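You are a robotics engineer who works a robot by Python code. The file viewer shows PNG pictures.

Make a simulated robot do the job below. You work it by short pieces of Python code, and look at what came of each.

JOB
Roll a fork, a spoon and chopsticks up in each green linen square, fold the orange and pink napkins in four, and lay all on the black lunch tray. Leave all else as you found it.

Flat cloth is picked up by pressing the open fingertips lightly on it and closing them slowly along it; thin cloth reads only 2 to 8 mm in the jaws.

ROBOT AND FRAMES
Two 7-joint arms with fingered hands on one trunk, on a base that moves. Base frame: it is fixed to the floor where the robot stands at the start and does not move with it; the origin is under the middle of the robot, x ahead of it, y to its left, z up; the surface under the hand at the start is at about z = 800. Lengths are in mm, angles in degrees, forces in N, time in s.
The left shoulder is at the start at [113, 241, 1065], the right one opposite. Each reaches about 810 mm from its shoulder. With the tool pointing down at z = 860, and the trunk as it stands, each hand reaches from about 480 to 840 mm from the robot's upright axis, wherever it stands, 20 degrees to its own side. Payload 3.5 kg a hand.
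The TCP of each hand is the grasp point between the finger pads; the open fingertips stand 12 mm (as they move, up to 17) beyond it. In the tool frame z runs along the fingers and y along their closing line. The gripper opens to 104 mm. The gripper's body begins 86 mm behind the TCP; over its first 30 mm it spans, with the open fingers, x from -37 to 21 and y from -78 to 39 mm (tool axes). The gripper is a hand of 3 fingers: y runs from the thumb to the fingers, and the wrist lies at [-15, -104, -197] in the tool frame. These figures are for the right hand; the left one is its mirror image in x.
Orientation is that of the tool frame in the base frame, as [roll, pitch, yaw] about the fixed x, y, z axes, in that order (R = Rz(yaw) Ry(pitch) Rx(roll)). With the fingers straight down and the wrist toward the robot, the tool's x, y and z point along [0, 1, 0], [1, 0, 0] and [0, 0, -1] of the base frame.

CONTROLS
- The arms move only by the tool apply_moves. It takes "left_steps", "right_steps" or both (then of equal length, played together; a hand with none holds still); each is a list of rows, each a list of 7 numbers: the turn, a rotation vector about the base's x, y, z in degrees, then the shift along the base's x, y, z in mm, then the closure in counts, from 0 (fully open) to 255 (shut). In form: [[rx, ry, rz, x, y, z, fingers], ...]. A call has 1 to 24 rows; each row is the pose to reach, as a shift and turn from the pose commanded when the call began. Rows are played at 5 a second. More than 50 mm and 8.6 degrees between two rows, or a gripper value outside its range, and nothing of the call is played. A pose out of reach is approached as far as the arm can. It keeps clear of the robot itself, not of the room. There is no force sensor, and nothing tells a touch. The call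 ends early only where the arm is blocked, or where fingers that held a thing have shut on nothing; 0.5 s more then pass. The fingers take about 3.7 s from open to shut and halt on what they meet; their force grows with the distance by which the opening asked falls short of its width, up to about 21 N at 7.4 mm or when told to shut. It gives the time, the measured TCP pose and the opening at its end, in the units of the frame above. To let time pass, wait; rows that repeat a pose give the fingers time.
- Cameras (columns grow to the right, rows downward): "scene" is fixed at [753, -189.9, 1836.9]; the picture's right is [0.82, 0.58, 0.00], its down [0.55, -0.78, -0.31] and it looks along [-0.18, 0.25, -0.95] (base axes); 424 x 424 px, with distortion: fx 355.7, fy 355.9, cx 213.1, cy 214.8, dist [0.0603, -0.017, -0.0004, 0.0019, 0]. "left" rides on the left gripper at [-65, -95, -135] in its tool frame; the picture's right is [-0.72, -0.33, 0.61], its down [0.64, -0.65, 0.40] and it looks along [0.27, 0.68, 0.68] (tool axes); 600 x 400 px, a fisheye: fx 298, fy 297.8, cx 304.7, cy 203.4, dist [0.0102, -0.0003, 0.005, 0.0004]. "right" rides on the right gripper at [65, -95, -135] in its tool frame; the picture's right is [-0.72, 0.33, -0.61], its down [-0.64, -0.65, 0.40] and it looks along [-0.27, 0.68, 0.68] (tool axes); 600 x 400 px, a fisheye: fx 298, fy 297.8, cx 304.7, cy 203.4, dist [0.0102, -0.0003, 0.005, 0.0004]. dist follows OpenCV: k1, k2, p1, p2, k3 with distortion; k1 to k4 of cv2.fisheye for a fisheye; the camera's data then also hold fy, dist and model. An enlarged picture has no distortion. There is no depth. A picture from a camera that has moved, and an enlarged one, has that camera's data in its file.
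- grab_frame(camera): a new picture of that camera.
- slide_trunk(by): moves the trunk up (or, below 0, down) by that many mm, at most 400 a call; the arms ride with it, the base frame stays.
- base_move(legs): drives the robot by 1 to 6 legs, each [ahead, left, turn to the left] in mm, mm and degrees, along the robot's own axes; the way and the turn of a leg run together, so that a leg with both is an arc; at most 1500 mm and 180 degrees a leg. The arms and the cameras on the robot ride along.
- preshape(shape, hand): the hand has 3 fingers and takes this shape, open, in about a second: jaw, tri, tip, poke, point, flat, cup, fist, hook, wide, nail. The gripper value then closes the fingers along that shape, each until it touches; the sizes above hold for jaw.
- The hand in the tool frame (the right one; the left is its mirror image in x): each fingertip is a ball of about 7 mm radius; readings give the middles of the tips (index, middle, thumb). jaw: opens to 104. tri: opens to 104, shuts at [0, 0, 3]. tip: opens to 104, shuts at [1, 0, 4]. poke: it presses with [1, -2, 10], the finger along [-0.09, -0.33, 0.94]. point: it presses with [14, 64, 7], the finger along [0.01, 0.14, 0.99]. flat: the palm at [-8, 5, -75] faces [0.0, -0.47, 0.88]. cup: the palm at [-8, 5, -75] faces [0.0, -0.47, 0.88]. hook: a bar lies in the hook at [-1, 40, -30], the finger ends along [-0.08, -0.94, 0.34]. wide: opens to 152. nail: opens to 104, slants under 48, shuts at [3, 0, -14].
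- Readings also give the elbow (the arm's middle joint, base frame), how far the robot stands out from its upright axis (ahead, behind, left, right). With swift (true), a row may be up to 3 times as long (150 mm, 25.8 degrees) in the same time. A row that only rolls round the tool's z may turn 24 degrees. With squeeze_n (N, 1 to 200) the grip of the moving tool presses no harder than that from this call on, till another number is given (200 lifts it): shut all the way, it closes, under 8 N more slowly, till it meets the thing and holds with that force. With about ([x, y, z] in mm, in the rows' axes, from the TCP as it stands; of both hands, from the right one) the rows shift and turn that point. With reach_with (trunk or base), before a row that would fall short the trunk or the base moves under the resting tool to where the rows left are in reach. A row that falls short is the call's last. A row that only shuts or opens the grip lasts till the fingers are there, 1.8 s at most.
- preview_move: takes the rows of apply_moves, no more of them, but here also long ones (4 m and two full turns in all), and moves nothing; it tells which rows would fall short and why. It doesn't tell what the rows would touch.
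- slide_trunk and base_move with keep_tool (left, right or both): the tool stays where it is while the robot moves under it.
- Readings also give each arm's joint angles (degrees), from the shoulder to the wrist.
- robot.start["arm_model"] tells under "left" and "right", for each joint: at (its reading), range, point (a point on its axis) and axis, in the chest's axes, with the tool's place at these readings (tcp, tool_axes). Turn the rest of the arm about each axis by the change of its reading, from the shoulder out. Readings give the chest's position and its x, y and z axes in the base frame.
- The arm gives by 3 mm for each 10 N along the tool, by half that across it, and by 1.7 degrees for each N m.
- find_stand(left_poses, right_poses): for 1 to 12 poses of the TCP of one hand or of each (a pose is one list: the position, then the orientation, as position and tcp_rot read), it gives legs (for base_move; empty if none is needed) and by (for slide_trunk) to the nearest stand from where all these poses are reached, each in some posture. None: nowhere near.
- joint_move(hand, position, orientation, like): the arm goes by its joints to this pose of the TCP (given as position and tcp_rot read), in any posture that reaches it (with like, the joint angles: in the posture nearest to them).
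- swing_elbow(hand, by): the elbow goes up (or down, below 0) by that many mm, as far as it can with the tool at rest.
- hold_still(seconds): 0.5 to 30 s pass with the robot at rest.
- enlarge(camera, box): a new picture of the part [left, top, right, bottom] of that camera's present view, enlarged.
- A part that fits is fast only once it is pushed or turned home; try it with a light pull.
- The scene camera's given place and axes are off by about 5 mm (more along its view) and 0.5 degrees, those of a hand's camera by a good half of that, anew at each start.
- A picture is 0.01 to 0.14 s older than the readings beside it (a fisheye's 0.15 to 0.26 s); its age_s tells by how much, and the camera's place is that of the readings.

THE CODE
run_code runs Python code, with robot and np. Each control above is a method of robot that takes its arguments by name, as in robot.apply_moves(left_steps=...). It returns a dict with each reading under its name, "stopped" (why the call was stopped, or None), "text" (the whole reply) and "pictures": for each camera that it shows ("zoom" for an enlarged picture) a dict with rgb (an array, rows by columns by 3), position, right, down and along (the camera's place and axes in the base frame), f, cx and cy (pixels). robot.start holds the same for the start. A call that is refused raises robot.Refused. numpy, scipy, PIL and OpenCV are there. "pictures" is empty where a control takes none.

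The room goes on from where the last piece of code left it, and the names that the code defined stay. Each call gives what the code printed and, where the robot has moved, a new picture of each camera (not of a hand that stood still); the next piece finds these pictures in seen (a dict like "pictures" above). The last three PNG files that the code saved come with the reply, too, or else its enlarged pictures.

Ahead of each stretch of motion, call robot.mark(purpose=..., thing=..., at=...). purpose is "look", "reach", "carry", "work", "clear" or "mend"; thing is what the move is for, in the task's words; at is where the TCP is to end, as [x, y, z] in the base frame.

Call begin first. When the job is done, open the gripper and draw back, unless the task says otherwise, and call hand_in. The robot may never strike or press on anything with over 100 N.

Request:
begin()

```text
The code runs in /workdir/runs/start0.
t: 0.0
left_position: [382.0, 419.0, 961.0]
left_tcp_rot: [180.0, 0.0, 89.9]
left_finger_gap: 103.7
left_shape: jaw
left_fingertips: [[-5.6, 58.1, 3.3], [11.4, 58.4, 3.6], [-0.2, -58.6, 1.9]]
left_joint angles: [1.8, 64.8, 55.2, 136.2, 80.5, -102.7, 24.8]
left_elbow: [105.0, 524.0, 957.0]
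right_position: [566.5, 20.8, 949.7]
right_tcp_rot: [-180.0, 0.2, 90.2]
right_finger_gap: 103.7
right_shape: jaw
right_fingertips: [[5.7, 58.4, 3.6], [-10.9, 59.6, 3.4], [-0.2, -58.9, 1.8]]
right_joint angles: [107.5, 9.5, -77.4, 94.9, 56.2, -97.9, 78.9]
right_elbow: [415.0, -262.0, 1084.0]
trunk travel left (down, up): [-164.0, 590.0]
robot x, y, heading: [0.7, -0.3, 0.0]
stands out: [640.0, 240.0, 590.0, 320.0]
chest position: [94.1, -0.0, 1070.2]
chest axes: [[0.9653, 0.0, -0.2613], [0.0, 1.0, 0.0], [0.2613, 0.0, 0.9653]]
at 0 s; pictures: scene, right, left
```

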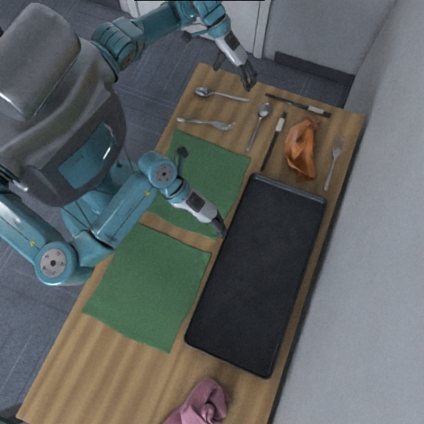

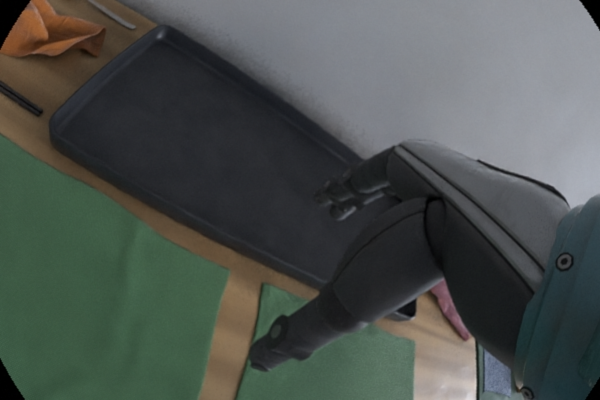

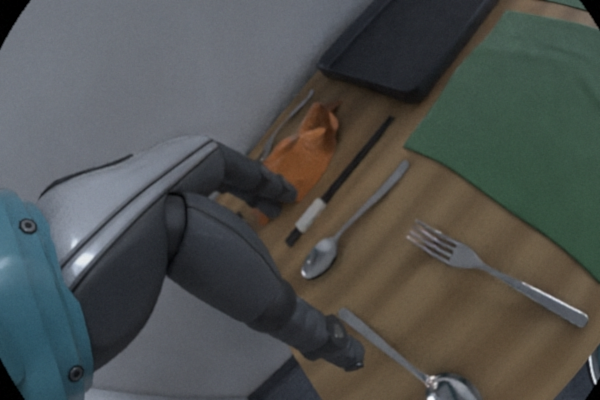

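```python
import numpy as np, cv2, json
from PIL import Image
print(robot.start.keys())
for k,v in robot.start['pictures'].items():
    print(k,{a:(b if a!='rgb' else b.shape) for a,b in v.items()})
print(json.dumps(robot.start['arm_model'],default=str)[:3000])
r=robot.enlarge(camera='scene',box=[150,50,370,270])
z=r['pictures']['zoom']; print({a:(b if a!='rgb' else b.shape) for a,b in z.items()})
Image.fromarray(z['rgb']).save('a.png')
r=robot.enlarge(camera='scene',box=[70,200,294,424])
z2=r['pictures']['zoom']
Image.fromarray(z2['rgb']).save('b.png')
```

```text
dict_keys(['stopped', 'text', 't', 'left_position', 'left_tcp_rot', 'left_finger_gap', 'left_shape', 'left_fingertips', 'left_joint angles', 'left_elbow', 'right_position', 'right_tcp_rot', 'right_finger_gap', 'right_shape', 'right_fingertips', 'right_joint angles', 'right_elbow', 'trunk travel left (down, up)', 'robot x, y, heading', 'stands out', 'chest position', 'chest axes', 'pictures', 'arm_model'])
scene {'position': array([ 753. , -189.9, 1836.9]), 'right': array([0.817 , 0.5766, 0.    ]), 'down': array([ 0.5487, -0.7774, -0.3074]), 'along': array([-0.1773,  0.2512, -0.9516]), 'f': 355.7, 'cx': 213.1, 'cy': 214.8, 'fy': 355.9, 'dist': array([ 0.0603, -0.017 , -0.0004,  0.0019,  0.    ]), 'model': 'radial', 'age_s': 0.042, 'rgb': (424, 424, 3)}
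right {'position': array([ 470.6,   86. , 1084.3]), 'right': array([ 0.3297, -0.7159,  0.6154]), 'down': array([-0.6501, -0.6449, -0.402 ]), 'along': array([ 0.6847, -0.2674, -0.678 ]), 'f': 298.0, 'cx': 304.7, 'cy': 203.4, 'fy': 297.8, 'dist': array([ 0.0102, -0.0003,  0.005 ,  0.0004]), 'model': 'fisheye', 'age_s': 0.226, 'rgb': (400, 600, 3)}
left {'position': array([ 287. ,  356.2, 1095.5]), 'right': array([-0.3277, -0.7182, -0.6139]), 'down': array([-0.6523,  0.6421, -0.4029]), 'along': array([ 0.6834,  0.2683, -0.6789]), 'f': 298.0, 'cx': 304.7, 'cy': 203.4, 'fy': 297.8, 'dist': array([ 0.0102, -0.0003,  0.005 ,  0.0004]), 'model': 'fisheye', 'age_s': 0.177, 'rgb': (400, 600, 3)}
{"left": {"at": [1.84, 64.84, 55.16, 136.18, 80.46, -102.72, 24.84], "range": [[-66.0, 170.0], [-23.0, 147.0], [-147.0, 147.0], [2.0, 144.0], [-164.0, 164.0], [-115.0, 115.0], [-172.0, 172.0]], "point": [[20.0, 173.5, 0.0], [20.0, 240.5, 0.0], [21.2, 322.4, -38.5], [39.8, 523.5, -106.3], [84.3, 512.1, -24.8], [154.2, 434.2, 133.0], [197.6, 434.2, 99.2]], "axis": [[0.0, -1.0, 0.0], [0.9995, 0.0, 0.032], [-0.0136, -0.9051, 0.425], [0.8368, -0.2429, -0.4906], [-0.3691, 0.4114, -0.8334], [-0.26, -0.9066, -0.3324], [-0.7891, 0.0011, 0.6143]], "slides": [false, false, false, false, false, false, false], "tcp": [306.4, 419.0, -30.2], "tool_axes": [[0.0022, 1.0, 0.001], [0.9655, -0.0024, 0.2605], [0.2605, 0.0004, -0.9655]]}, "right": {"at": [107.51, 9.46, -77.36, 94.87, 56.22, -97.89, 78.86], "range": [[-66.0, 170.0], [-23.0, 147.0], [-147.0, 147.0], [2.0, 144.0], [-164.0, 164.0], [-115.0, 115.0], [-172.0, 172.0]], "point": [[20.0, -173.5, 0.0], [20.0, -240.5, 0.0], [105.1, -255.4, 26.9], [306.2, -262.4, 96.9], [334.0, -178.1, 126.6], [335.3, 6.1, 170.3], [378.7, 6.0, 136.5]], "axis": [[0.0, -1.0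, 0.0], [0.3009, 0.0, -0.9537], [0.9407, -0.1643, 0.2968], [-0.3279, -0.2159, 0.9197], [0.0068, 0.973, 0.2309], [0.6029, -0.1882, 0.7753], [0.7893, -0.001, -0.614]], "slides": [false, false, false, false, false, false, false], "tcp": [487.5, 20.8, 7.1], "tool_axes": [[-0.0024, 1.0, -0.0047], [0.9654, 0.0035, 0.2609], [0.2609, -0.0039, -0.9654]]}}
{'position': array([ 753. , -189.9, 1836.9]), 'right': array([0.817 , 0.5766, 0.    ]), 'down': array([ 0.5487, -0.7774, -0.3074]), 'along': array([-0.1773,  0.2512, -0.9516]), 'f': 693.1, 'cx': 122.6, 'cy': 316.6, 'age_s': 0.042, 'rgb': (424, 424, 3)}
at 0 s; pictures: a.png, b.png
```

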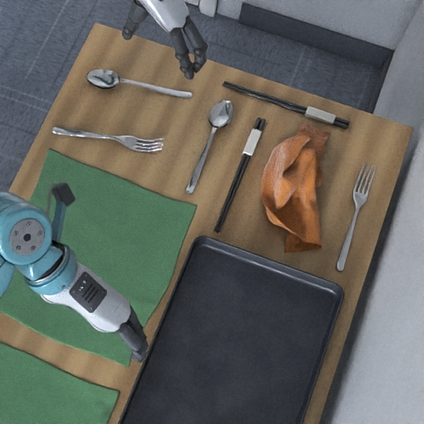

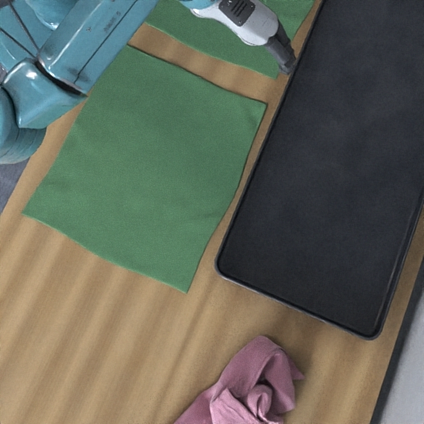

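```python
from scipy.spatial.transform import Rotation as Rot
def proj(pic,P):
    P=np.asarray(P,float); sh=P.shape[:-1]; P=P.reshape(-1,3)
    d=P-np.asarray(pic['position'])
    X=d@np.asarray(pic['right']); Y=d@np.asarray(pic['down']); Z=d@np.asarray(pic['along'])
    f=pic['f']; fy=pic.get('fy',f); m=pic.get('model')
    if m=='fisheye':
        r=np.hypot(X,Y); th=np.arctan2(r,Z); k=pic['dist']
        td=th*(1+k[0]*th**2+k[1]*th**4+k[2]*th**6+k[3]*th**8)
        s=td/np.maximum(r,1e-9); x=X*s;y=Y*s
        bad=th>1.35
    else:
        x=X/Z;y=Y/Z; bad=Z<=0
        if m=='radial':
            k1,k2,p1,p2,k3=pic['dist']; r2=x*x+y*y
            bad=bad|(r2>1.2)
            c=1+k1*r2+k2*r2**2+k3*r2**3
            x,y=x*c+2*p1*x*y+p2*(r2+2*x*x), y*c+p1*(r2+2*y*y)+2*p2*x*y
    uv=np.stack([f*x+pic['cx'],fy*y+pic['cy']],-1); uv[bad]=-1e4
    return uv.reshape(sh+(2,))
def ray(pic,u,v):
    f=pic['f']; fy=pic.get('fy',f); m=pic.get('model')
    K=np.array([[f,0,pic['cx']],[0,fy,pic['cy']],[0,0,1.]])
    if m=='fisheye':
        x=(u-pic['cx'])/f;y=(v-pic['cy'])/fy; td=np.hypot(x,y); k=pic['dist']; th=td
        for i in range(20): th=td/(1+k[0]*th**2+k[1]*th**4+k[2]*th**6+k[3]*th**8)
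        c=np.array([x/td*np.sin(th),y/td*np.sin(th),np.cos(th)])
    elif m=='radial':
        p=cv2.undistortPoints(np.array([[[u,v]]],float),K,np.asarray(pic['dist']))[0,0]; c=np.array([p[0],p[1],1])
    else: c=np.array([(u-pic['cx'])/f,(v-pic['cy'])/fy,1])
    d=c[0]*np.asarray(pic['right'])+c[1]*np.asarray(pic['down'])+c[2]*np.asarray(pic['along'])
    return np.asarray(pic['position'],float),d/np.linalg.norm(d)
def bp(pic,u,v,z=800):
    o,d=ray(pic,u,v); return o+d*(z-o[2])/d[2]
def tri(*obs):
    A=np.zeros((3,3));b=np.zeros(3);R=[]
    for pic,u,v in obs:
        o,d=ray(pic,u,v);M=np.eye(3)-np.outer(d,d);A+=M;b+=M@o;R.append((o,M))
    p=np.linalg.solve(A,b); return p,[round(float(np.linalg.norm(M@(p-o))),1) for o,M in R]
def ortho_raw(pic,xr,yr,s,z=800):
    # image: up = +x, left = +y
    xs=np.arange(xr[1],xr[0],-1/s); ys=np.arange(yr[1],yr[0],-1/s)
    X,Y=np.meshgrid(xs,ys,indexing='ij')
    uv=proj(pic,np.stack([X,Y,np.full_like(X,z)],-1)).astype(np.float32)
    im=cv2.remap(pic['rgb'],uv[...,0],uv[...,1],cv2.INTER_CUBIC)
    h,w=pic['rgb'].shape[:2]
    ok=(uv[...,0]>=1)&(uv[...,0]<=w-2)&(uv[...,1]>=1)&(uv[...,1]<=h-2)
    return im,ok
def grid(im,xr,yr,s,step=50):
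    im=np.ascontiguousarray(im); ov=im.copy()
    for x in range(int(np.ceil(xr[0]/step))*step,int(xr[1])+1,step):
        r=int(round((xr[1]-x)*s)); cv2.line(ov,(0,r),(im.shape[1],r),(255,255,255),1)
    for y in range(int(np.ceil(yr[0]/step))*step,int(yr[1])+1,step):
        c=int(round((yr[1]-y)*s)); cv2.line(ov,(c,0),(c,im.shape[0]),(255,255,255),1)
    im=cv2.addWeighted(ov,0.22,im,0.78,0)
    for x in range(int(np.ceil(xr[0]/step))*step,int(xr[1])+1,step):
        r=int(round((xr[1]-x)*s)); cv2.putText(im,str(x),(2,r-2),0,0.4,(255,255,0),1,cv2.LINE_AA)
    for y in range(int(np.ceil(yr[0]/step))*step,int(yr[1])+1,step):
        c=int(round((yr[1]-y)*s)); cv2.putText(im,str(y),(c+2,12),0,0.4,(0,255,255),1,cv2.LINE_AA)
    return im
def zoomtiles(cam,base,xr,yr,z,size):
    X,Y=np.meshgrid(np.linspace(*xr,40),np.linspace(*yr,40))
    uv=proj(base,np.stack([X,Y,np.full_like(X,z)],-1)).reshape(-1,2)
    h,w=base['rgb'].shape[:2]
    uv=uv[(uv[:,0]>-5)&(uv[:,0]<w+5)&(uv[:,1]>-5)&(uv[:,1]<h+5)]
    out=[]
    if len(uv)==0: return out
    lo=np.maximum(uv.min(0)-6,0); hi=np.minimum(uv.max(0)+6,[w,h])
    nx=max(1,int(np.ceil((hi[0]-lo[0]-16)/(size-16)))); ny=max(1,int(np.ceil((hi[1]-lo[1]-16)/(size-16))))
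    for a in np.linspace(lo[0],max(lo[0],hi[0]-size),nx):
        for b in np.linspace(lo[1],max(lo[1],hi[1]-size),ny):
            a=min(a,w-size); b=min(b,h-size)
            if not ((uv[:,0]>a-4)&(uv[:,0]<a+size+4)&(uv[:,1]>b-4)&(uv[:,1]<b+size+4)).any(): continue
            out.append(robot.enlarge(camera=cam,box=[int(a),int(b),int(a)+size,int(b)+size])['pictures']['zoom'])
    return out
def omap(xr,yr,s=1.5,z=800,cam='scene',size=110,name='map.png',step=50,gain=1.0,ret=False):
    base=robot.grab_frame(camera=cam)['pictures'][cam]
    im,ok=ortho_raw(base,xr,yr,s,z); im[~ok]=0
    if size:
        for t in zoomtiles(cam,base,xr,yr,z,size):
            a,o=ortho_raw(t,xr,yr,s,z); im[o]=a[o]
    im=np.clip(im.astype(float)*gain,0,255).astype(np.uint8)
    Image.fromarray(grid(im,xr,yr,s,step)).save(name)
    if ret: return im
omap((250,950),(-750,650),s=1.0,size=140,name='map.png')
omap((280,900),(100,620),s=2.0,size=80,name='map2.png')
```

```text
at 0 s; pictures: map.png, map2.png
```

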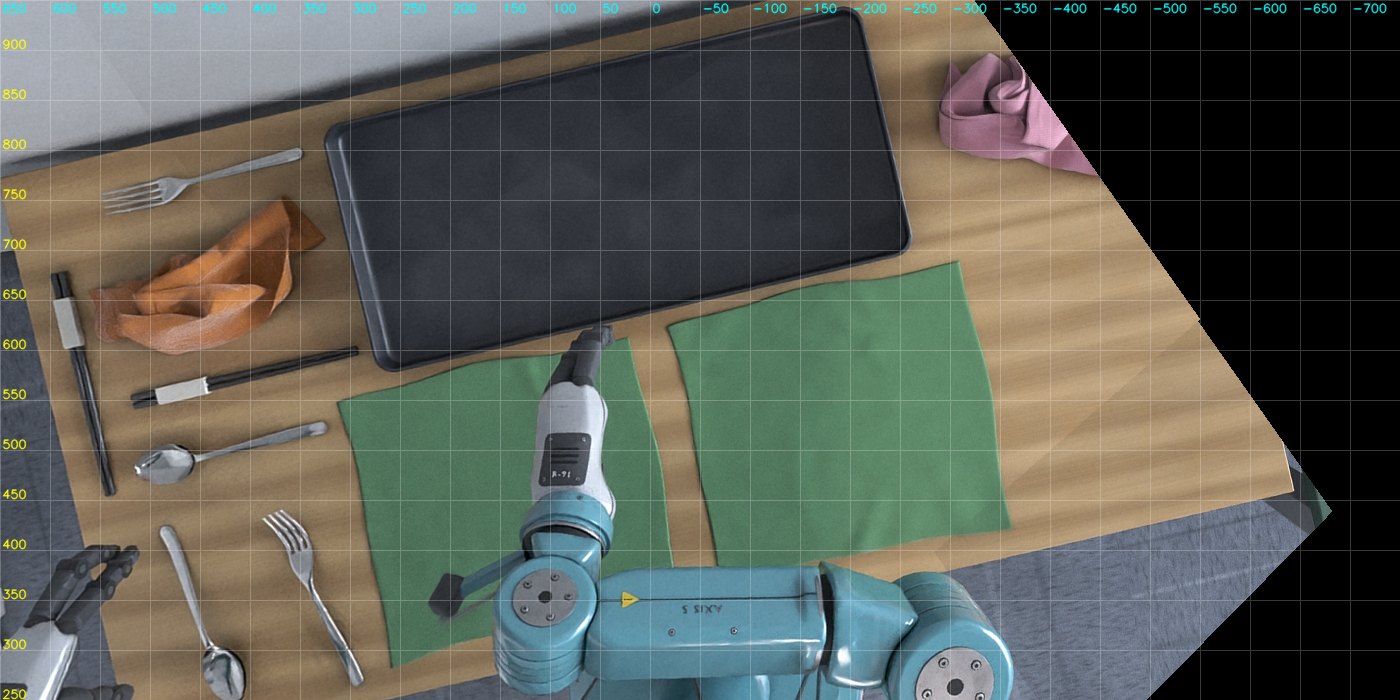

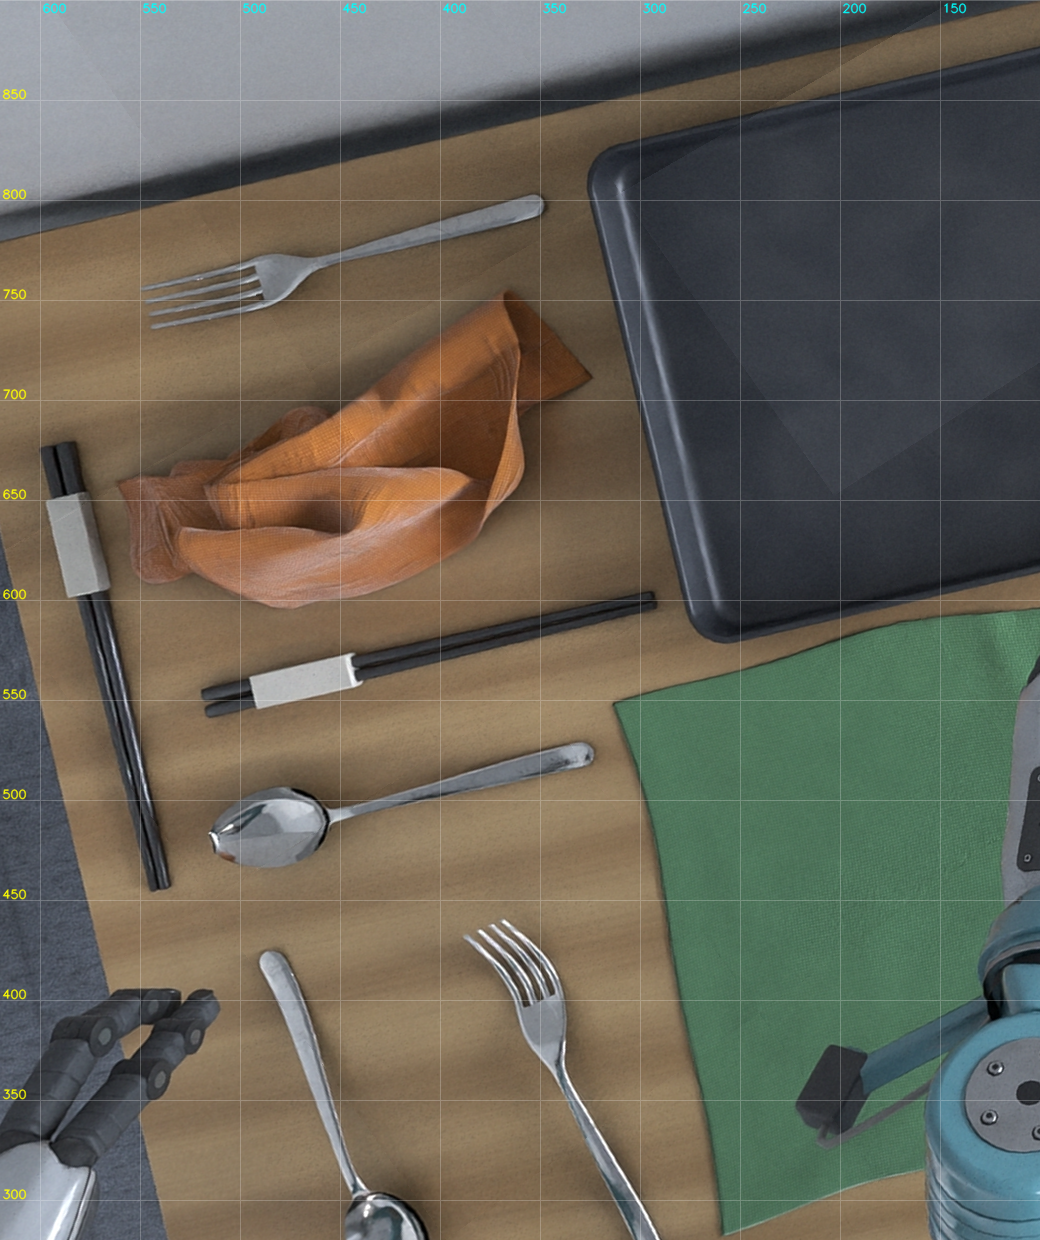

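```python
import datetime
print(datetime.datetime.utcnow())
def zoom(cam,box,name=None,gain=1.0,scale=1):
    z=robot.enlarge(camera=cam,box=[int(b) for b in box])['pictures']['zoom']
    if name:
        im=np.clip(z['rgb'].astype(float)*gain,0,255).astype(np.uint8)
        if scale!=1: im=cv2.resize(im,None,fx=scale,fy=scale,interpolation=cv2.INTER_CUBIC)
        Image.fromarray(im).save(name)
    return z
zl=zoom('left',[240,70,460,290],'a.png',1.5,2); print(zl['rgb'].shape)
omap((200,700),(150,620),s=2.0,cam='left',size=130,name='b.png',gain=1.5)
omap((350,950),(-400,450),s=1.2,cam='right',size=200,name='c.png',gain=1.5)
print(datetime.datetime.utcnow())
```

```text
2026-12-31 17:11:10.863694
(600, 600, 3)
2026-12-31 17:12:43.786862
at 0 s; pictures: a.png, b.png, c.png
```

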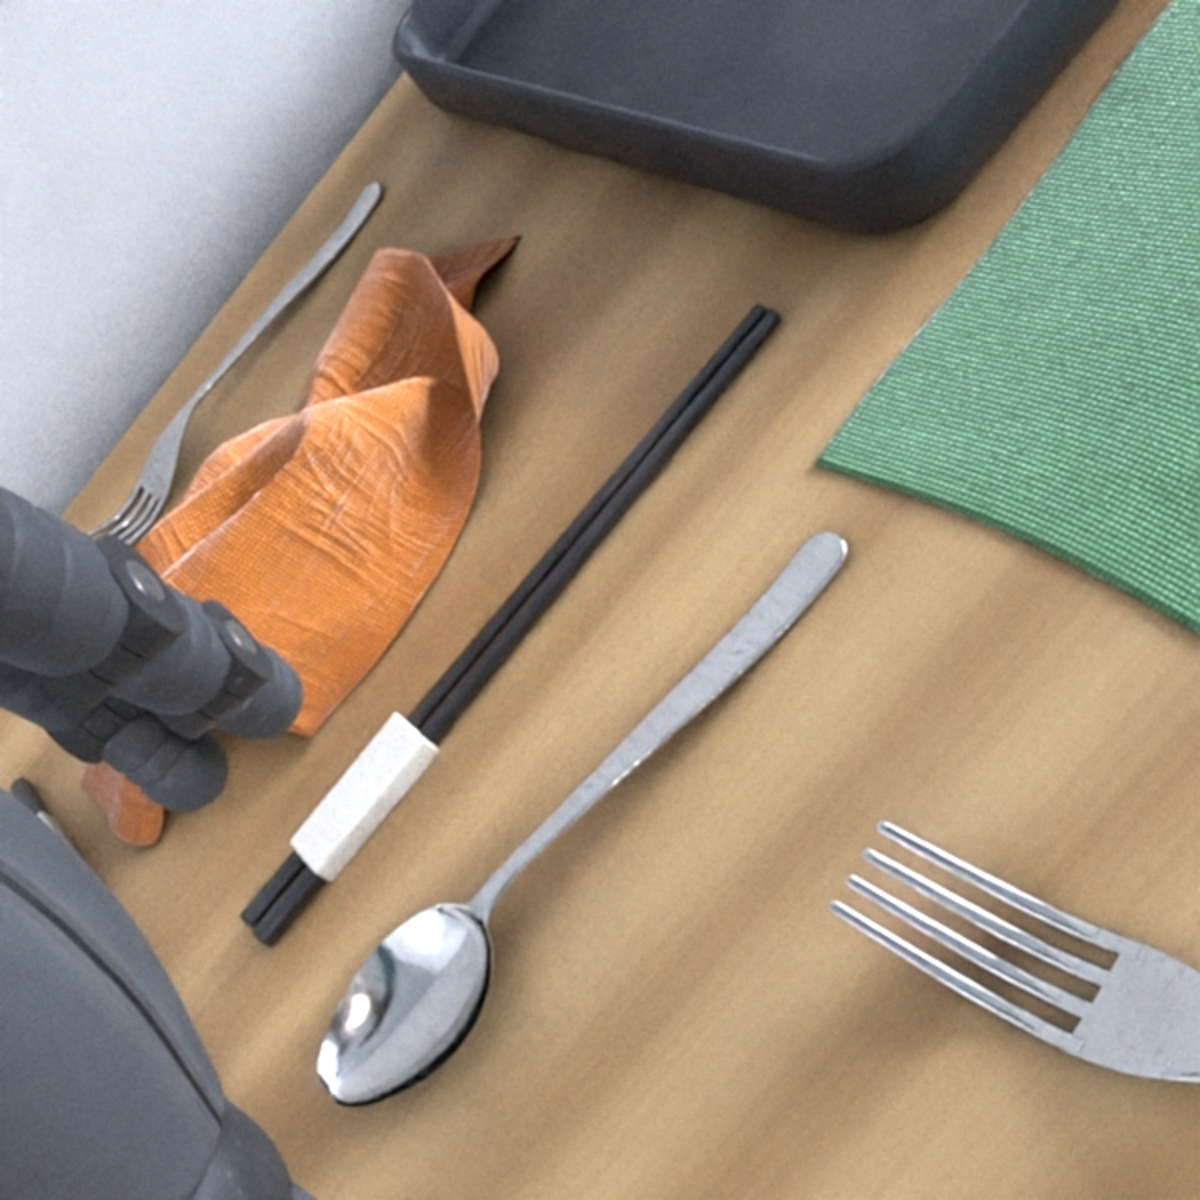

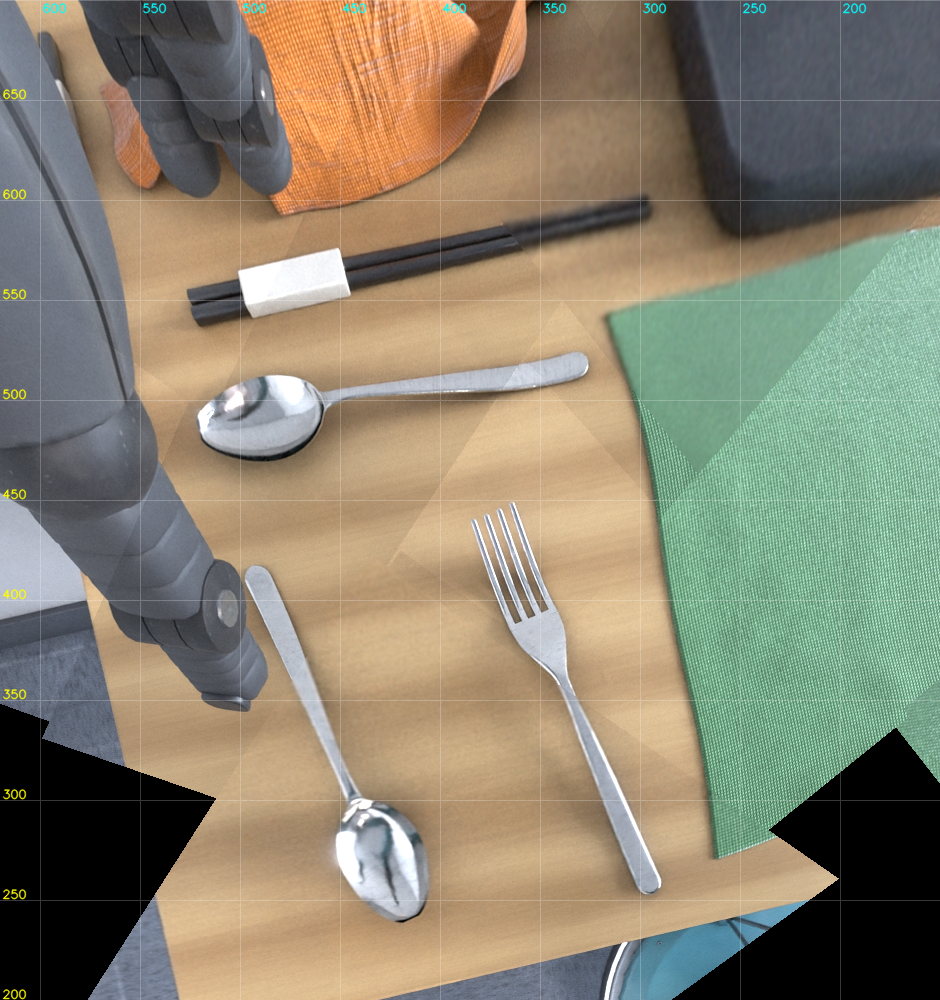

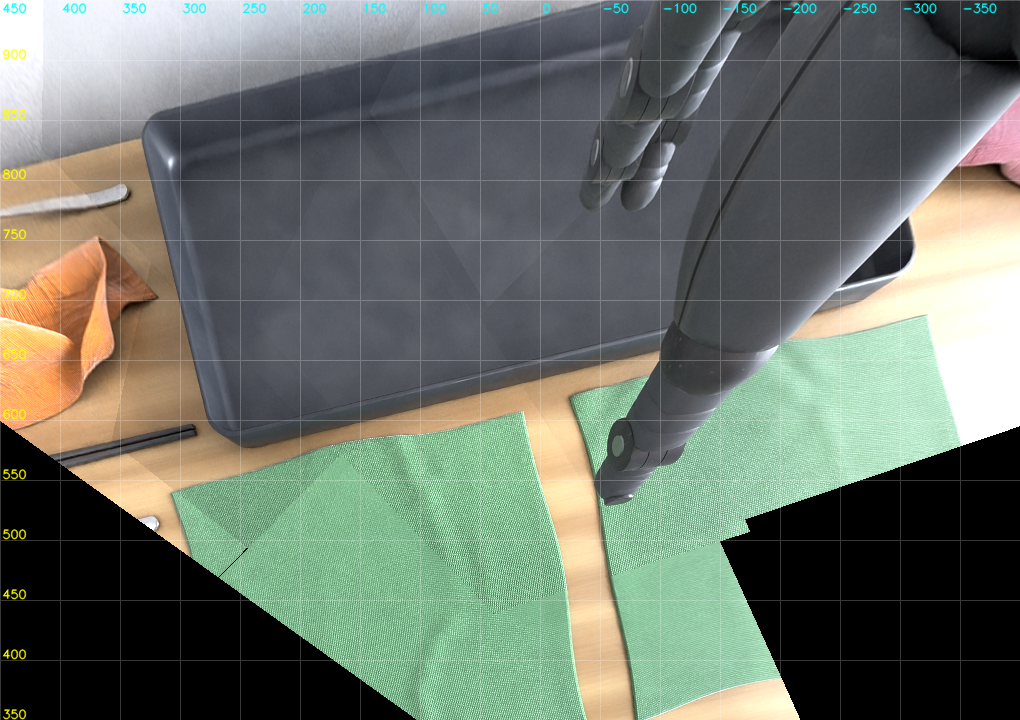

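```python
from scipy.optimize import least_squares
AM=robot.start['arm_model']
TH=np.radians(12.6); U=np.array([np.cos(TH),np.sin(TH),0]); V=np.array([-np.sin(TH),np.cos(TH),0]); Z=np.array([0,0,1.])
def T(u,v,z=800): return u*U+v*V+z*Z
def toT(p): p=np.asarray(p,float); return np.array([p[:2]@U[:2],p[:2]@V[:2],p[2] if len(p)>2 else 800])
def ori(psi,lean=0,side=0):
    # psi: azimuth of tool y (base frame); lean>0: wrist toward +y_tool azimuth (forward); side>0: wrist toward tool +x azimuth
    p=np.radians(psi); y=np.array([np.cos(p),np.sin(p),0]); z=np.array([0,0,-1.]); x=np.cross(y,z)
    R=np.stack([x,y,z],1)
    R=Rot.from_rotvec(-np.radians(side)*y).as_matrix()@R
    R=Rot.from_rotvec(np.radians(lean)*x).as_matrix()@R
    return R
def eul(R): return Rot.from_matrix(R).as_euler('xyz',degrees=True)
def fk(h,q):
    m=AM[h]; R=np.eye(3); t=np.zeros(3); pts=[];axs=[]
    for i in range(7):
        a=np.array(m['axis'][i]); a/=np.linalg.norm(a); p=np.array(m['point'][i])
        pts.append(R@p+t); axs.append(R@a)
        Ri=Rot.from_rotvec(a*np.radians(q[i]-m['at'][i])).as_matrix()
        t=t+R@(p-Ri@p); R=R@Ri
    return R@np.array(m['tcp'])+t, R@np.array(m['tool_axes']).T, np.array(pts),np.array(axs)
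CH0=(np.array(robot.start['chest position']),np.array(robot.start['chest axes']).T)
def chest(bx,by,hd,dz=0):
    Rz=Rot.from_euler('z',hd,degrees=True).as_matrix()
    return Rz@CH0[0]+np.array([bx,by,dz]),Rz@CH0[1]
def ik(h,p,R,ch,q0=None,it=120):
    rng=np.array(AM[h]['range']); mid=rng.mean(1); half=(rng[:,1]-rng[:,0])/2
    pl=ch[1].T@(p-ch[0]); Rl=ch[1].T@R
    q=np.array(q0 if q0 is not None else AM[h]['at'],float)
    for k in range(it):
        pp,RR,pts,axs=fk(h,q)
        e=np.r_[(pl-pp)/300,Rot.from_matrix(Rl@RR.T).as_rotvec()]
        J=np.vstack([np.cross(axs,pp-pts).T/300,axs.T])
        Jp=J.T@np.linalg.inv(J@J.T+2e-3*np.eye(6))
        s=(q-mid)/half; g=-0.15*s**7*(k<it-25)
        dq=Jp@e+(np.eye(7)-Jp@J)@g
        dq*=min(1,0.3/max(1e-9,np.abs(dq).max()))
        q=np.clip(q+np.degrees(dq),rng[:,0],rng[:,1])
    pp,RR,pts,axs=fk(h,q)
    err=np.linalg.norm(pl-pp)+3*np.degrees(np.linalg.norm(Rot.from_matrix(Rl@RR.T).as_rotvec()))
    marg=np.minimum(q-rng[:,0],rng[:,1]-q)
    return q,err,marg.min(),int(marg.argmin())+1,ch[1]@pts[3]+ch[0],ch[1]@pts[5]+ch[0]
print(np.round(ori(0,30)@[0,0,-1],2),np.round(ori(0,0,30)@[0,0,-1],2),eul(ori(0)))
poses={'fork1':([345,332,805],-67),'spoon1':([325,455,805],-68),'spoon2':([497,435,805],9),'fork2':([768,440,805],14),'chopA':([563,440,805],12),'chopB':([590,574,805],-77),
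'G1':(T(434,40,815),12.6),'G2':(T(434,-303,815),12.6)}
for b in [(0,0,0),(-60,0,0),(-50,0,12.6),(-80,-20,12.6),(0,-40,12.6),(-60,40,0)]:
    ch=chest(*b); print(b)
    for n,(p,psi) in poses.items():
        q,err,m,j,el,wr=ik('left',np.array(p,float),ori(psi),ch)
        print('  ',n,np.round(q),round(err,1),round(m),j,np.round(el))
```

```text
[0.5  0.   0.87] [0.   0.5  0.87] [180.   0.  90.]
(0, 0, 0)
   fork1 [-21.  61.  37. 132.  97. -77. -44.] 0.0 12 4 [ 56. 513. 946.]
   spoon1 [-31.  59.  54. 112. 106. -88. -69.] 0.0 27 6 [ 28. 511. 958.]
   spoon2 [  6.  76.   6. 119.  53. -64.  40.] 0.0 25 4 [130. 534. 991.]
   fork2 [-66. 147.  44.  25. 128. -38.   7.] 112.5 0 1 [ 377.  388. 1085.]
   chopA [ 41.  68. -23. 105.  50. -69.  37.] 0.0 39 4 [193. 515. 964.]
   chopB [  88.   47.  -20.   19.   64. -107. -111.] 69.7 8 6 [ 324.  455. 1027.]
   G1 [-63. 147.  65. 144.  50. -94. 128.] 7.6 0 2 [ 378.  383. 1106.]
   G2 [ -66.  147.   81.  111.   65. -108.  145.] 573.5 0 1 [ 379.  381. 1102.]
(-60, 0, 0)
   fork1 [ -0.  71.  15. 122.  99. -70. -44.] 0.0 22 4 [ 57. 529. 972.]
   spoon1 [-18.  69.  38. 103. 108. -83. -68.] 0.0 32 6 [ 23. 529. 977.]
   spoon2 [ 40.  69. -22. 106.  52. -68.  35.] 0.0 38 4 [127. 518. 967.]
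   fork2 [-66. 147.  61.   7. 125. -42.  -2.] 276.0 0 1 [ 319.  384. 1092.]
   chopA [-41. 126.  25.  90.  75. -28.  59.] 0.0 21 2 [ 223.  477. 1149.]
   chopB [  90.   44.  -22.   19.   61. -105. -110.] 118.5 10 6 [ 277.  443. 1032.]
   G1 [-59. 147.  62. 133.  52. -83. 120.] 2.3 0 2 [ 314.  384. 1124.]
   G2 [ -66.  147.   80.  102.   62. -102.  134.] 574.4 0 1 [ 319.  381. 1101.]
(-50, 0, 12.6)
   fork1 [ 52.  62. -37. 115.  95. -73. -41.] 0.0 29 4 [ 62. 536. 953.]
   spoon1 [ 44.  71. -27.  99. 107. -80. -65.] 0.0 35 6 [ 21. 550. 981.]
   spoon2 [-47. 134.  36.  98.  67. -31.  64.] 0.0 13 2 [ 164.  506. 1148.]
   fork2 [-66. 147.  76.   2. 117. -47. -11.] 470.7 0 1 [ 237.  455. 1099.]
   chopA [-56. 142.  45.  78.  81. -32.  51.] 0.0 5 2 [ 210.  477. 1125.]
   chopB [ -64.  140.   66.   19.  154.  -84. -110.] 222.8 2 1 [ 211.  481. 1100.]
   G1 [-66. 147.  74. 124.  50. -86. 110.] 138.4 0 1 [ 237.  455. 1098.]
   G2 [ -66.  147.   82.  111.   65. -109.  147.] 734.4 0 1 [ 237.  454. 1102.]
(-80, -20, 12.6)
   fork1 [ 58.  59. -41. 106.  96. -75. -46.] 0.0 38 4 [ 53. 511. 955.]
   spoon1 [ 57.  67. -37.  88. 107. -82. -69.] 0.0 33 6 [ 23. 527. 981.]
   spoon2 [-51. 137.  38.  87.  79. -28.  51.] 0.0 10 2 [ 151.  477. 1139.]
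   fork2 [-66. 147.  64.  19. 110. -39.  12.] 399.2 0 1 [ 206.  437. 1093.]
   chopA [-61. 146.  48.  65.  94. -32.  36.] 0.0 1 2 [ 199.  443. 1108.]
   chopB [ -66.  147.   65.    9.  157.  -85. -113.] 242.3 0 1 [ 207.  436. 1094.]
   G1 [-66. 147.  73. 119.  51. -81. 104.] 116.4 0 1 [ 207.  435. 1098.]
   G2 [ -66.  147.   81.  107.   61. -105.  138.] 706.5 0 1 [ 207.  435. 1102.]
(0, -40, 12.6)
   fork1 [ 31.  72. -18. 119. 101. -72. -48.] 0.0 25 4 [ 50. 508. 973.]
   spoon1 [ 17.  78.  -2.  99. 113. -80. -74.] 0.0 35 6 [  24.  513. 1001.]
   spoon2 [-38. 125.  26. 104.  65. -28.  61.] 0.0 22 2 [ 164.  489. 1155.]
   fork2 [-66. 147.  80.   2. 120. -50. -23.] 378.7 0 1 [ 287.  415. 1101.]
   chopA [-48. 134.  35.  88.  78. -28.  53.] 0.0 13 2 [ 218.  465. 1143.]
   chopB [ -66.  147.   65.    2.  156.  -96. -119.] 226.3 0 1 [ 287.  416. 1094.]
   G1 [-66. 147.  71. 136.  48. -88. 114.] 50.0 0 1 [ 287.  416. 1097.]
   G2 [ -66.  147.   81.  118.   65. -111.  150.] 662.8 0 1 [ 287.  414. 1102.]
(-60, 40, 0)
   fork1 [ 10.  72.   2. 127.  94. -67. -35.] 0.0 17 4 [ 74. 568. 973.]
   spoon1 [-17.  68.  36. 111. 105. -80. -61.] 0.0 33 4 [ 22. 566. 970.]
   spoon2 [ 44.  66. -28. 111.  48. -72.  41.] 0.0 33 4 [141. 551. 960.]
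   fork2 [-66. 147.  62.   2. 123. -46.  -1.] 337.7 0 1 [ 319.  423. 1093.]
   chopA [-42. 128.  28.  94.  68. -32.  70.] 0.0 19 2 [ 233.  509. 1151.]
   chopB [  90.   42.  -24.   20.   65. -103. -106.] 90.3 12 6 [ 285.  472. 1028.]
   G1 [-66. 147.  71. 129.  52. -91. 119.] 59.1 0 1 [ 319.  422. 1097.]
   G2 [ -66.  147.   81.  101.   64. -105.  139.] 639.8 0 1 [ 319.  421. 1102.]
at 0 s; pictures: none, as the robot has not moved
```

```python
def rod(a,t):
    K=np.array([[0,-a[2],a[1]],[a[2],0,-a[0]],[-a[1],a[0],0]]); return np.eye(3)+np.sin(t)*K+(1-np.cos(t))*K@K
AMn={h:dict(axis=[np.array(a)/np.linalg.norm(a) for a in AM[h]['axis']],point=np.array(AM[h]['point']),at=np.array(AM[h]['at']),tcp=np.array(AM[h]['tcp']),ax=np.array(AM[h]['tool_axes']).T,rng=np.array(AM[h]['range'])) for h in AM}
def fk(h,q):
    m=AMn[h]; R=np.eye(3); t=np.zeros(3); pts=np.zeros((7,3));axs=np.zeros((7,3))
    for i in range(7):
        a=m['axis'][i]; p=m['point'][i]
        pts[i]=R@p+t; axs[i]=R@a
        Ri=rod(a,np.radians(q[i]-m['at'][i])); t=t+R@(p-Ri@p); R=R@Ri
    return R@m['tcp']+t,R@m['ax'],pts,axs
def ik1(h,p,R,ch,q0,it=50):
    rng=AMn[h]['rng']; mid=rng.mean(1); half=(rng[:,1]-rng[:,0])/2
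    pl=ch[1].T@(p-ch[0]); Rl=ch[1].T@R; q=np.array(q0,float)
    for k in range(it):
        pp,RR,pts,axs=fk(h,q)
        e=np.r_[(pl-pp)/300,cv2.Rodrigues(Rl@RR.T)[0].ravel()]
        J=np.vstack([np.cross(axs,pp-pts).T/300,axs.T])
        s=(q-mid)/half; W=np.diag(1.02-s**4)
        Jp=W@J.T@np.linalg.inv(J@W@J.T+1e-3*np.eye(6))
        g=-0.3*s**5*(k<it-12)
        dq=Jp@e+(np.eye(7)-Jp@J)@g
        dq*=min(1,0.3/max(1e-9,np.abs(dq).max()))
        q=np.clip(q+np.degrees(dq),rng[:,0],rng[:,1])
    pp,RR,pts,axs=fk(h,q)
    err=np.linalg.norm(pl-pp)+3*np.degrees(np.linalg.norm(cv2.Rodrigues(Rl@RR.T)[0]))
    marg=np.minimum(q-rng[:,0],rng[:,1]-q)
    return q,err,marg.min(),int(marg.argmin())+1,ch[1]@pts[3]+ch[0],ch[1]@pts[5]+ch[0]
SEEDS=[[40,68,-23,105,50,-69,37],[90,30,-60,90,56,-90,70],[90,40,-50,60,60,-80,-40]]
def ik(h,p,R,ch):
    res=[ik1(h,np.array(p,float),R,ch,s) for s in SEEDS]
    return min(res,key=lambda r:(r[1]>2)*r[1]*10-r[2])
for b in [(0,0,0),(60,0,0),(0,-60,0),(-60,0,0),(-60,100,0)]:
    ch=chest(*b); print(b)
    for n,(p,psi) in poses.items():
        q,err,m,j,el,wr=ik('left',np.array(p,float),ori(psi),ch)
        print('  ',n,np.round(q),round(err,1),round(m),j,np.round(el))
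P=[list(map(float,p))+list(eul(ori(psi))) for p,psi in poses.values()]
print(robot.find_stand(left_poses=P)['text'])
print(robot.find_stand(left_poses=P[:-1])['text'])
```

```text
(0, 0, 0)
   fork1 [ 65. 105. -71. 132. 116. -42. -56.] 0.0 12 4 [  80.  539. 1106.]
   spoon1 [ 95. 111. -96. 112. 126. -64. -81.] 0.0 32 4 [  31.  532. 1076.]
   spoon2 [ 18.  91. -16. 119.  56. -51.  52.] 0.0 25 4 [ 141.  542. 1064.]
   fork2 [ 95.  23. -54.  11.  57. -50.   0.] 1.7 9 4 [ 398.  338. 1032.]
   chopA [ 48.  72. -33. 105.  52. -66.  40.] 0.0 39 4 [193. 522. 985.]
   chopB [  92.   48.  -46.   13.   88.  -99. -112.] 57.3 11 4 [ 330.  451. 1036.]
   G1 [ 113.   34. -111.  144.   49.  -96.  126.] 3.0 0 4 [ 378.  385. 1090.]
   G2 [ 94. -23. -90.  64.  43. -98. 101.] 66.8 0 2 [ 375.   96. 1014.]
(60, 0, 0)
   fork1 [ 77. 116. -86. 141. 115. -42. -62.] 0.0 3 4 [  80.  524. 1118.]
   spoon1 [  99.  123. -100.  118.  124.  -68.  -85.] 0.0 24 2 [  34.  509. 1075.]
   spoon2 [ 32. 108. -43. 130.  48. -37.  68.] 0.0 14 4 [ 171.  533. 1144.]
   fork2 [ 82.  48. -60.  61.  55. -60.  27.] 0.0 55 6 [384. 446. 993.]
   chopA [ 22.  87. -17. 118.  54. -56.  52.] 0.0 26 4 [ 203.  541. 1045.]
   chopB [  86.   54.  -44.   21.   91. -104. -111.] 21.2 11 6 [ 361.  474. 1023.]
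   G1 [ 117.   26. -117.  144.   53. -101.  143.] 90.2 0 4 [ 452.  350. 1111.]
   G2 [  91.  -23.  -90.   75.   42. -107.  109.] 68.4 0 2 [ 432.   96. 1000.]
(0, -60, 0)
   fork1 [ 82. 107. -86. 122. 123. -53. -69.] 0.0 22 4 [  56.  477. 1091.]
   spoon1 [100. 109. -99.  98. 128. -73. -90.] 0.0 36 5 [  41.  475. 1067.]
   spoon2 [ 18. 101. -24. 110.  67. -36.  43.] 0.0 34 4 [ 137.  479. 1110.]
   fork2 [ 91.  32. -52.  22.  57. -52.  -0.] 27.5 20 4 [ 376.  323. 1016.]
   chopA [ 43.  74. -26.  96.  59. -60.  29.] 0.0 48 4 [180. 467. 993.]
   chopB [  87.   52.  -28.   19.   74. -100. -113.] 98.1 15 6 [ 308.  409. 1027.]
   G1 [ 104.   53. -104.  144.   42.  -96.  110.] 45.4 0 4 [ 319.  403. 1053.]
   G2 [104. -17. -99.  81.  56. -95. 112.] 0.0 6 2 [ 394.   67. 1054.]
(-60, 0, 0)
   fork1 [ 36.  95. -37. 122. 115. -47. -52.] 0.0 22 4 [  72.  542. 1080.]
   spoon1 [ 82. 100. -83. 103. 128. -62. -80.] 0.0 36 5 [  31.  542. 1078.]
   spoon2 [ 45.  73. -31. 106.  54. -64.  38.] 0.0 38 4 [127. 524. 988.]
   fork2 [ 94.  29. -74.  27.  66. -47.  15.] 64.8 25 4 [ 326.  363. 1018.]
   chopA [ 74.  65. -59.  90.  56. -61.  38.] 0.0 54 6 [ 187.  505. 1001.]
   chopB [  99.   40.  -47.    2.   84.  -94. -115.] 101.4 0 4 [ 297.  420. 1057.]
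   G1 [ 108.   37. -105.  133.   48.  -92.  112.] 0.0 11 4 [ 311.  400. 1069.]
   G2 [ 96. -23. -90.  49.  44. -89.  92.] 97.9 0 2 [ 316.   96. 1023.]
(-60, 100, 0)
   fork1 [ 38.  73. -30. 132.  87. -61. -21.] 0.0 12 4 [115. 625. 982.]
   spoon1 [ 58.  99. -60. 121. 120. -48. -61.] 0.0 23 4 [  48.  642. 1091.]
   spoon2 [ 61.  65. -50. 116.  45. -74.  55.] 0.0 28 4 [172. 605. 977.]
   fork2 [ 96.  11. -49.   8.  41. -49.  13.] 38.0 6 4 [ 353.  376. 1035.]
   chopA [ 79.  58. -67.  99.  47. -70.  55.] 0.0 45 4 [221. 583. 996.]
   chopB [  96.   36.  -52.    8.   92.  -95. -105.] 46.6 6 4 [ 311.  498. 1043.]
   G1 [ 113.   14. -108.  120.   56.  -92.  122.] 0.0 23 6 [ 351.  389. 1096.]
   G2 [ 96. -23. -91.  43.  44. -91.  96.] 258.6 0 2 [ 316.  196. 1021.]
legs: None
by: None
legs: [[75.0, 225.0, 0.0]]
by: 100.0
at 0 s; pictures: scene
```

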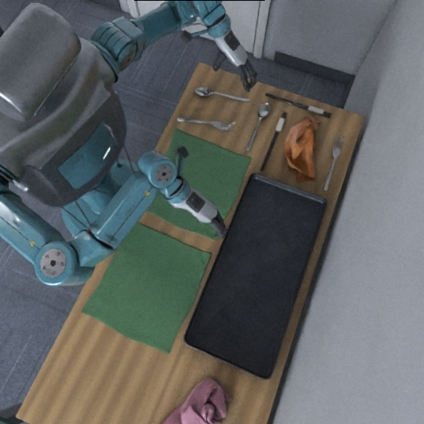

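```python
PS=12.6
def stand(ub,vb,dz=0,hd=PS):
    p=T(ub,vb); return chest(p[0],p[1],hd,dz)
tests=[('sp2','left',[497,435,812],ori(9)),('A','left',[566,425,812],ori(12)),('f1','left',[345,332,812],ori(-67)),('G1','left',T(434,50,820),ori(PS)),
('flapL','left',T(340,140,815),ori(PS,0,15)),('flapR','right',T(340,-60,815),ori(PS,0,-15)),
('b-30','left',T(434,80,815),ori(PS,-30)),('f65','left',T(470,80,825),ori(PS,65)),('f65far','left',T(540,80,825),ori(PS,65)),('f80','left',T(470,80,840),ori(PS,80))]
for ub,dz in [(-160,0),(-120,0),(-120,100),(-80,100),(-40,200),(-80,200)]:
    ch=stand(ub,40,dz); s=f'{ub},{dz}: '
    for n,h,p,R in tests:
        q,err,m,j,el,wr=ik(h,p,R,ch); s+=f'{n}:{err:.0f}/{m:.0f}j{j}  '
    print(s)
L=[list(map(float,p))+list(eul(R)) for n,h,p,R in tests if h=='left']
print(robot.find_stand(left_poses=L)['text'])
```

```text
-160,0: sp2:0/54j6  A:8/13j4  f1:0/42j6  G1:0/33j6  flapL:0/14j4  flapR:0/14j4  b-30:0/31j4  f65:96/0j4  f65far:160/0j4  f80:137/2j4  
-120,0: sp2:0/51j6  A:0/47j2  f1:0/44j6  G1:0/31j6  flapL:0/6j4  flapR:0/6j4  b-30:0/24j4  f65:59/8j6  f65far:122/3j4  f80:102/4j6  
-120,100: sp2:0/60j2  A:0/34j4  f1:0/52j6  G1:0/31j6  flapL:0/15j4  flapR:0/15j4  b-30:0/36j4  f65:75/14j6  f65far:140/15j6  f80:115/7j6  
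-80,100: sp2:0/59j6  A:0/52j2  f1:0/42j4  G1:0/27j6  flapL:0/8j4  flapR:0/8j4  b-30:0/30j4  f65:39/15j6  f65far:99/15j6  f80:81/0j6  
-40,200: sp2:0/64j4  A:0/52j2  f1:0/46j4  G1:0/31j6  flapL:0/19j4  flapR:0/19j4  b-30:0/40j2  f65:36/7j4  f65far:97/17j2  f80:80/9j4  
-80,200: sp2:0/59j2  A:0/35j4  f1:0/56j4  G1:0/35j6  flapL:0/24j4  flapR:0/24j4  b-30:0/40j2  f65:71/16j2  f65far:126/16j2  f80:117/12j6  
legs: [[150.0, 0.0, 0.0], [0.0, 0.0, -15.0]]
by: 200.0
at 0 s; pictures: scene
```

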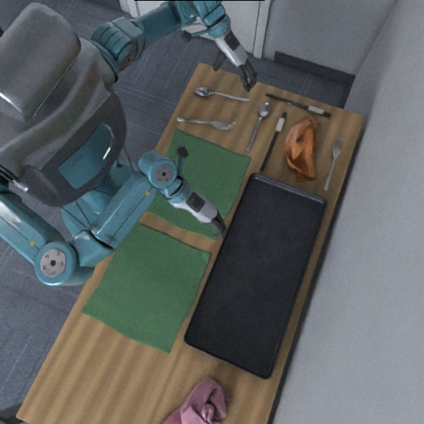

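```python
tests+= [('Rb-30','right',T(434,0,815),ori(PS,-30)),('Rf65','right',T(470,0,825),ori(PS,65)),('Rf65far','right',T(520,0,825),ori(PS,65))]
for ub,vb,dz,hd in [(0,0,150,0),(0,0,220,0),(0,40,200,PS),(30,40,200,PS),(30,40,260,PS),(60,40,260,PS)]:
    ch=stand(ub,vb,dz,hd); s=f'{ub},{vb},{dz},{hd}: '
    for n,h,p,R in tests:
        q,err,m,j,el,wr=ik(h,p,R,ch); s+=f'{n}:{err:.0f}/{m:.0f}j{j}  '
    print(s)
zoom('scene',[0,0,260,260],'a.png',1.3,2);
```

```text
0,0,150,0: sp2:0/38j4  A:0/51j4  f1:0/26j4  G1:0/14j4  flapL:21/0j4  flapR:0/16j4  b-30:0/18j4  f65:0/28j6  f65far:0/22j6  f80:0/18j6  Rb-30:0/26j2  Rf65:64/3j2  Rf65far:92/0j2  
0,0,220,0: sp2:0/50j4  A:0/63j4  f1:0/38j4  G1:0/26j4  flapL:0/13j4  flapR:0/29j4  b-30:0/34j4  f65:0/31j6  f65far:12/13j4  f80:1/9j4  Rb-30:0/26j2  Rf65:78/3j2  Rf65far:114/1j2  
0,40,200,12.6: sp2:0/53j4  A:0/59j2  f1:0/38j4  G1:0/30j6  flapL:0/14j4  flapR:0/14j4  b-30:0/40j4  f65:4/9j4  f65far:63/16j2  f80:49/7j4  Rb-30:0/40j4  Rf65:4/9j4  Rf65far:44/8j4  
30,40,200,12.6: sp2:0/46j4  A:0/61j4  f1:0/32j4  G1:0/29j2  flapL:0/12j4  flapR:0/12j4  b-30:0/37j4  f65:0/24j2  f65far:36/7j4  f80:25/5j4  Rb-30:0/37j4  Rf65:0/24j2  Rf65far:21/4j4  
30,40,260,12.6: sp2:0/58j4  A:0/57j2  f1:0/44j4  G1:0/35j6  flapL:0/25j4  flapR:0/25j4  b-30:0/39j2  f65:9/11j2  f65far:61/12j4  f80:52/10j4  Rb-30:0/39j2  Rf65:9/11j2  Rf65far:46/14j2  
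60,40,260,12.6: sp2:0/51j4  A:0/61j2  f1:0/39j4  G1:0/34j6  flapL:0/23j4  flapR:0/23j4  b-30:0/40j2  f65:0/21j2  f65far:39/8j4  f80:33/2j4  Rb-30:0/40j2  Rf65:0/21j2  Rf65far:27/16j2
at 0 s; pictures: a.png
```

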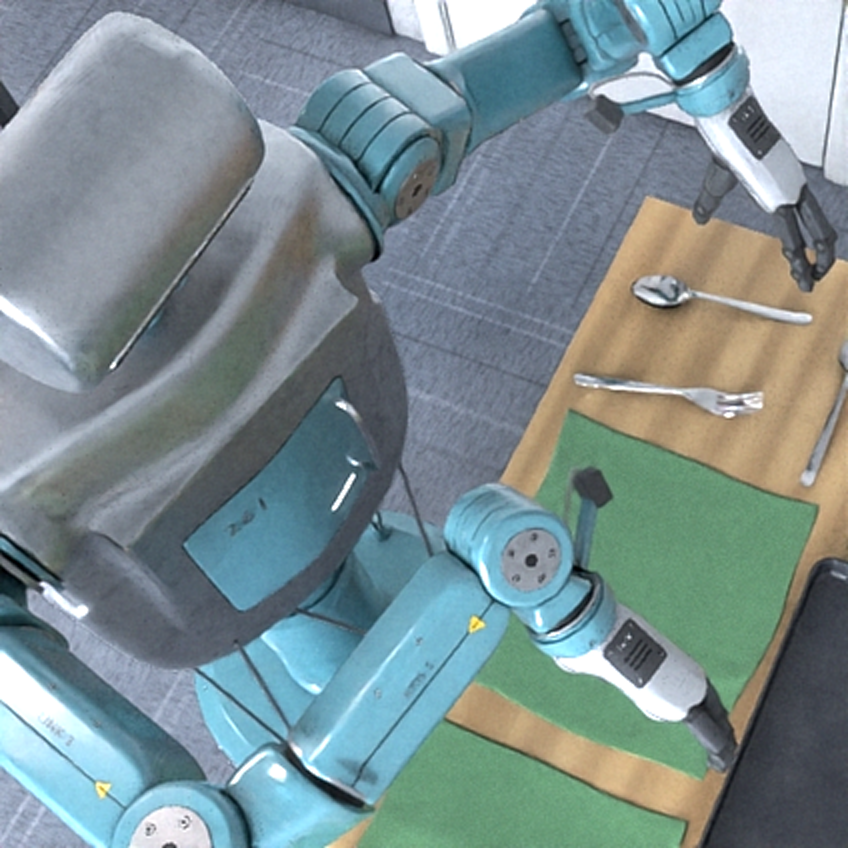

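```python
S={}; CMD={}; TIPS=[]; LAST={}
def upd(r,sync=False):
    LAST.clear(); LAST.update(r)
    for k,v in r.items():
        if k not in('pictures','text'): S[k]=v
    for h in('left','right'):
        if h+'_fingertips' in r: TIPS.append((h,r.get(h+'_shape'),r[h+'_finger_gap'],r[h+'_fingertips']))
        if sync is True or sync==h:
            g=CMD[h][2] if h in CMD else 0
            CMD[h]=[np.array(S[h+'_position'],float),Rot.from_euler('xyz',S[h+'_tcp_rot'],degrees=True).as_matrix(),g]
    return r
def rep(hs=('left','right')):
    for h in hs:
        p=np.array(S[h+'_position']); R=Rot.from_euler('xyz',S[h+'_tcp_rot'],degrees=True).as_matrix()
        print(h,'T',np.round(toT(p),1),'err',np.round(toT(p-CMD[h][0]),1),'rot err',round(np.degrees(np.linalg.norm(Rot.from_matrix(R@CMD[h][1].T).as_rotvec())),1),'gap',S[h+'_finger_gap'],'g',round(CMD[h][2]),'tips',S[h+'_fingertips'],'q',np.round(S[h+'_joint angles']).astype(int).tolist(),'elb',np.round(toT(S[h+'_elbow'])))
    print('t',S['t'],'stopped',S.get('stopped'))
def curchest(): return np.array(S['chest position']),np.array(S['chest axes']).T
upd(robot.start,True)
START={k:v for k,v in robot.start['pictures'].items()}
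robot.mark(purpose='reach',thing='spoon',at=[497,435,812])
r=upd(robot.slide_trunk(by=200,keep_tool='both'),True); print(r['text'])
```

```text
t: 3.6
left_position: [382.3, 419.0, 960.0]
left_tcp_rot: [180.0, 0.0, 89.9]
left_finger_gap: 103.7
left_shape: jaw
left_fingertips: [[-5.6, 58.1, 3.3], [11.4, 58.4, 3.6], [-0.2, -58.6, 1.9]]
left_joint angles: [-13.4, 47.1, 23.0, 124.9, 47.1, -74.8, 11.9]
left_elbow: [13.0, 469.0, 1073.0]
right_position: [566.3, 20.8, 949.1]
right_tcp_rot: [-179.9, 0.2, 90.3]
right_finger_gap: 103.7
right_shape: jaw
right_fingertips: [[5.7, 58.4, 3.6], [-10.9, 59.6, 3.4], [-0.2, -58.9, 1.8]]
right_joint angles: [80.6, 5.9, -93.5, 74.7, 41.1, -71.5, 78.7]
right_elbow: [343.0, -243.0, 1193.0]
trunk travel left (down, up): [-364.0, 390.0]
robot x, y, heading: [0.7, -0.3, 0.0]
stands out: [640.0, 240.0, 540.0, 310.0]
chest position: [29.3, 0.1, 1270.0]
chest axes: [[0.9967, 0.0, -0.0817], [0.0, 1.0, 0.0], [0.0817, 0.0, 0.9967]]
at 4 s; pictures: scene
```

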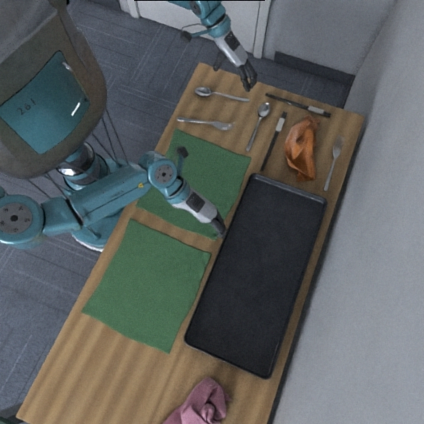

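```python
CH0=(np.array([29.3,0,1270.]),np.array(S['chest axes']).T)
for ub,vb,dz,hd in [(50,40,0,PS),(80,40,0,PS),(110,40,0,PS)]:
    ch=stand(ub,vb,dz,hd); s=f'{ub},{vb},{dz},{hd}: '
    for n,h,p,R in tests:
        q,err,m,j,el,wr=ik(h,p,R,ch); s+=f'{n}:{err:.0f}/{m:.0f}j{j}  '
    print(s)
zoom('scene',[0,90,190,280],'a.png',1.3,2);
```

```text
50,40,0,12.6: sp2:0/57j4  A:0/56j2  f1:0/41j4  G1:0/30j6  flapL:0/17j4  flapR:0/17j4  b-30:0/41j2  f65:17/3j4  f65far:74/15j2  f80:60/12j4  Rb-30:0/41j2  Rf65:17/3j4  Rf65far:56/11j4  
80,40,0,12.6: sp2:0/50j4  A:0/61j2  f1:0/35j4  G1:0/30j6  flapL:0/14j4  flapR:0/14j4  b-30:0/39j4  f65:0/19j2  f65far:49/8j4  f80:38/5j4  Rb-30:0/39j4  Rf65:0/19j2  Rf65far:35/15j2  
110,40,0,12.6: sp2:0/43j4  A:0/57j4  f1:0/30j4  G1:0/29j2  flapL:0/12j4  flapR:0/12j4  b-30:0/37j4  f65:0/27j2  f65far:26/2j4  f80:14/13j2  Rb-30:0/37j4  Rf65:0/27j2  Rf65far:9/3j4
at 4 s; pictures: a.png
```

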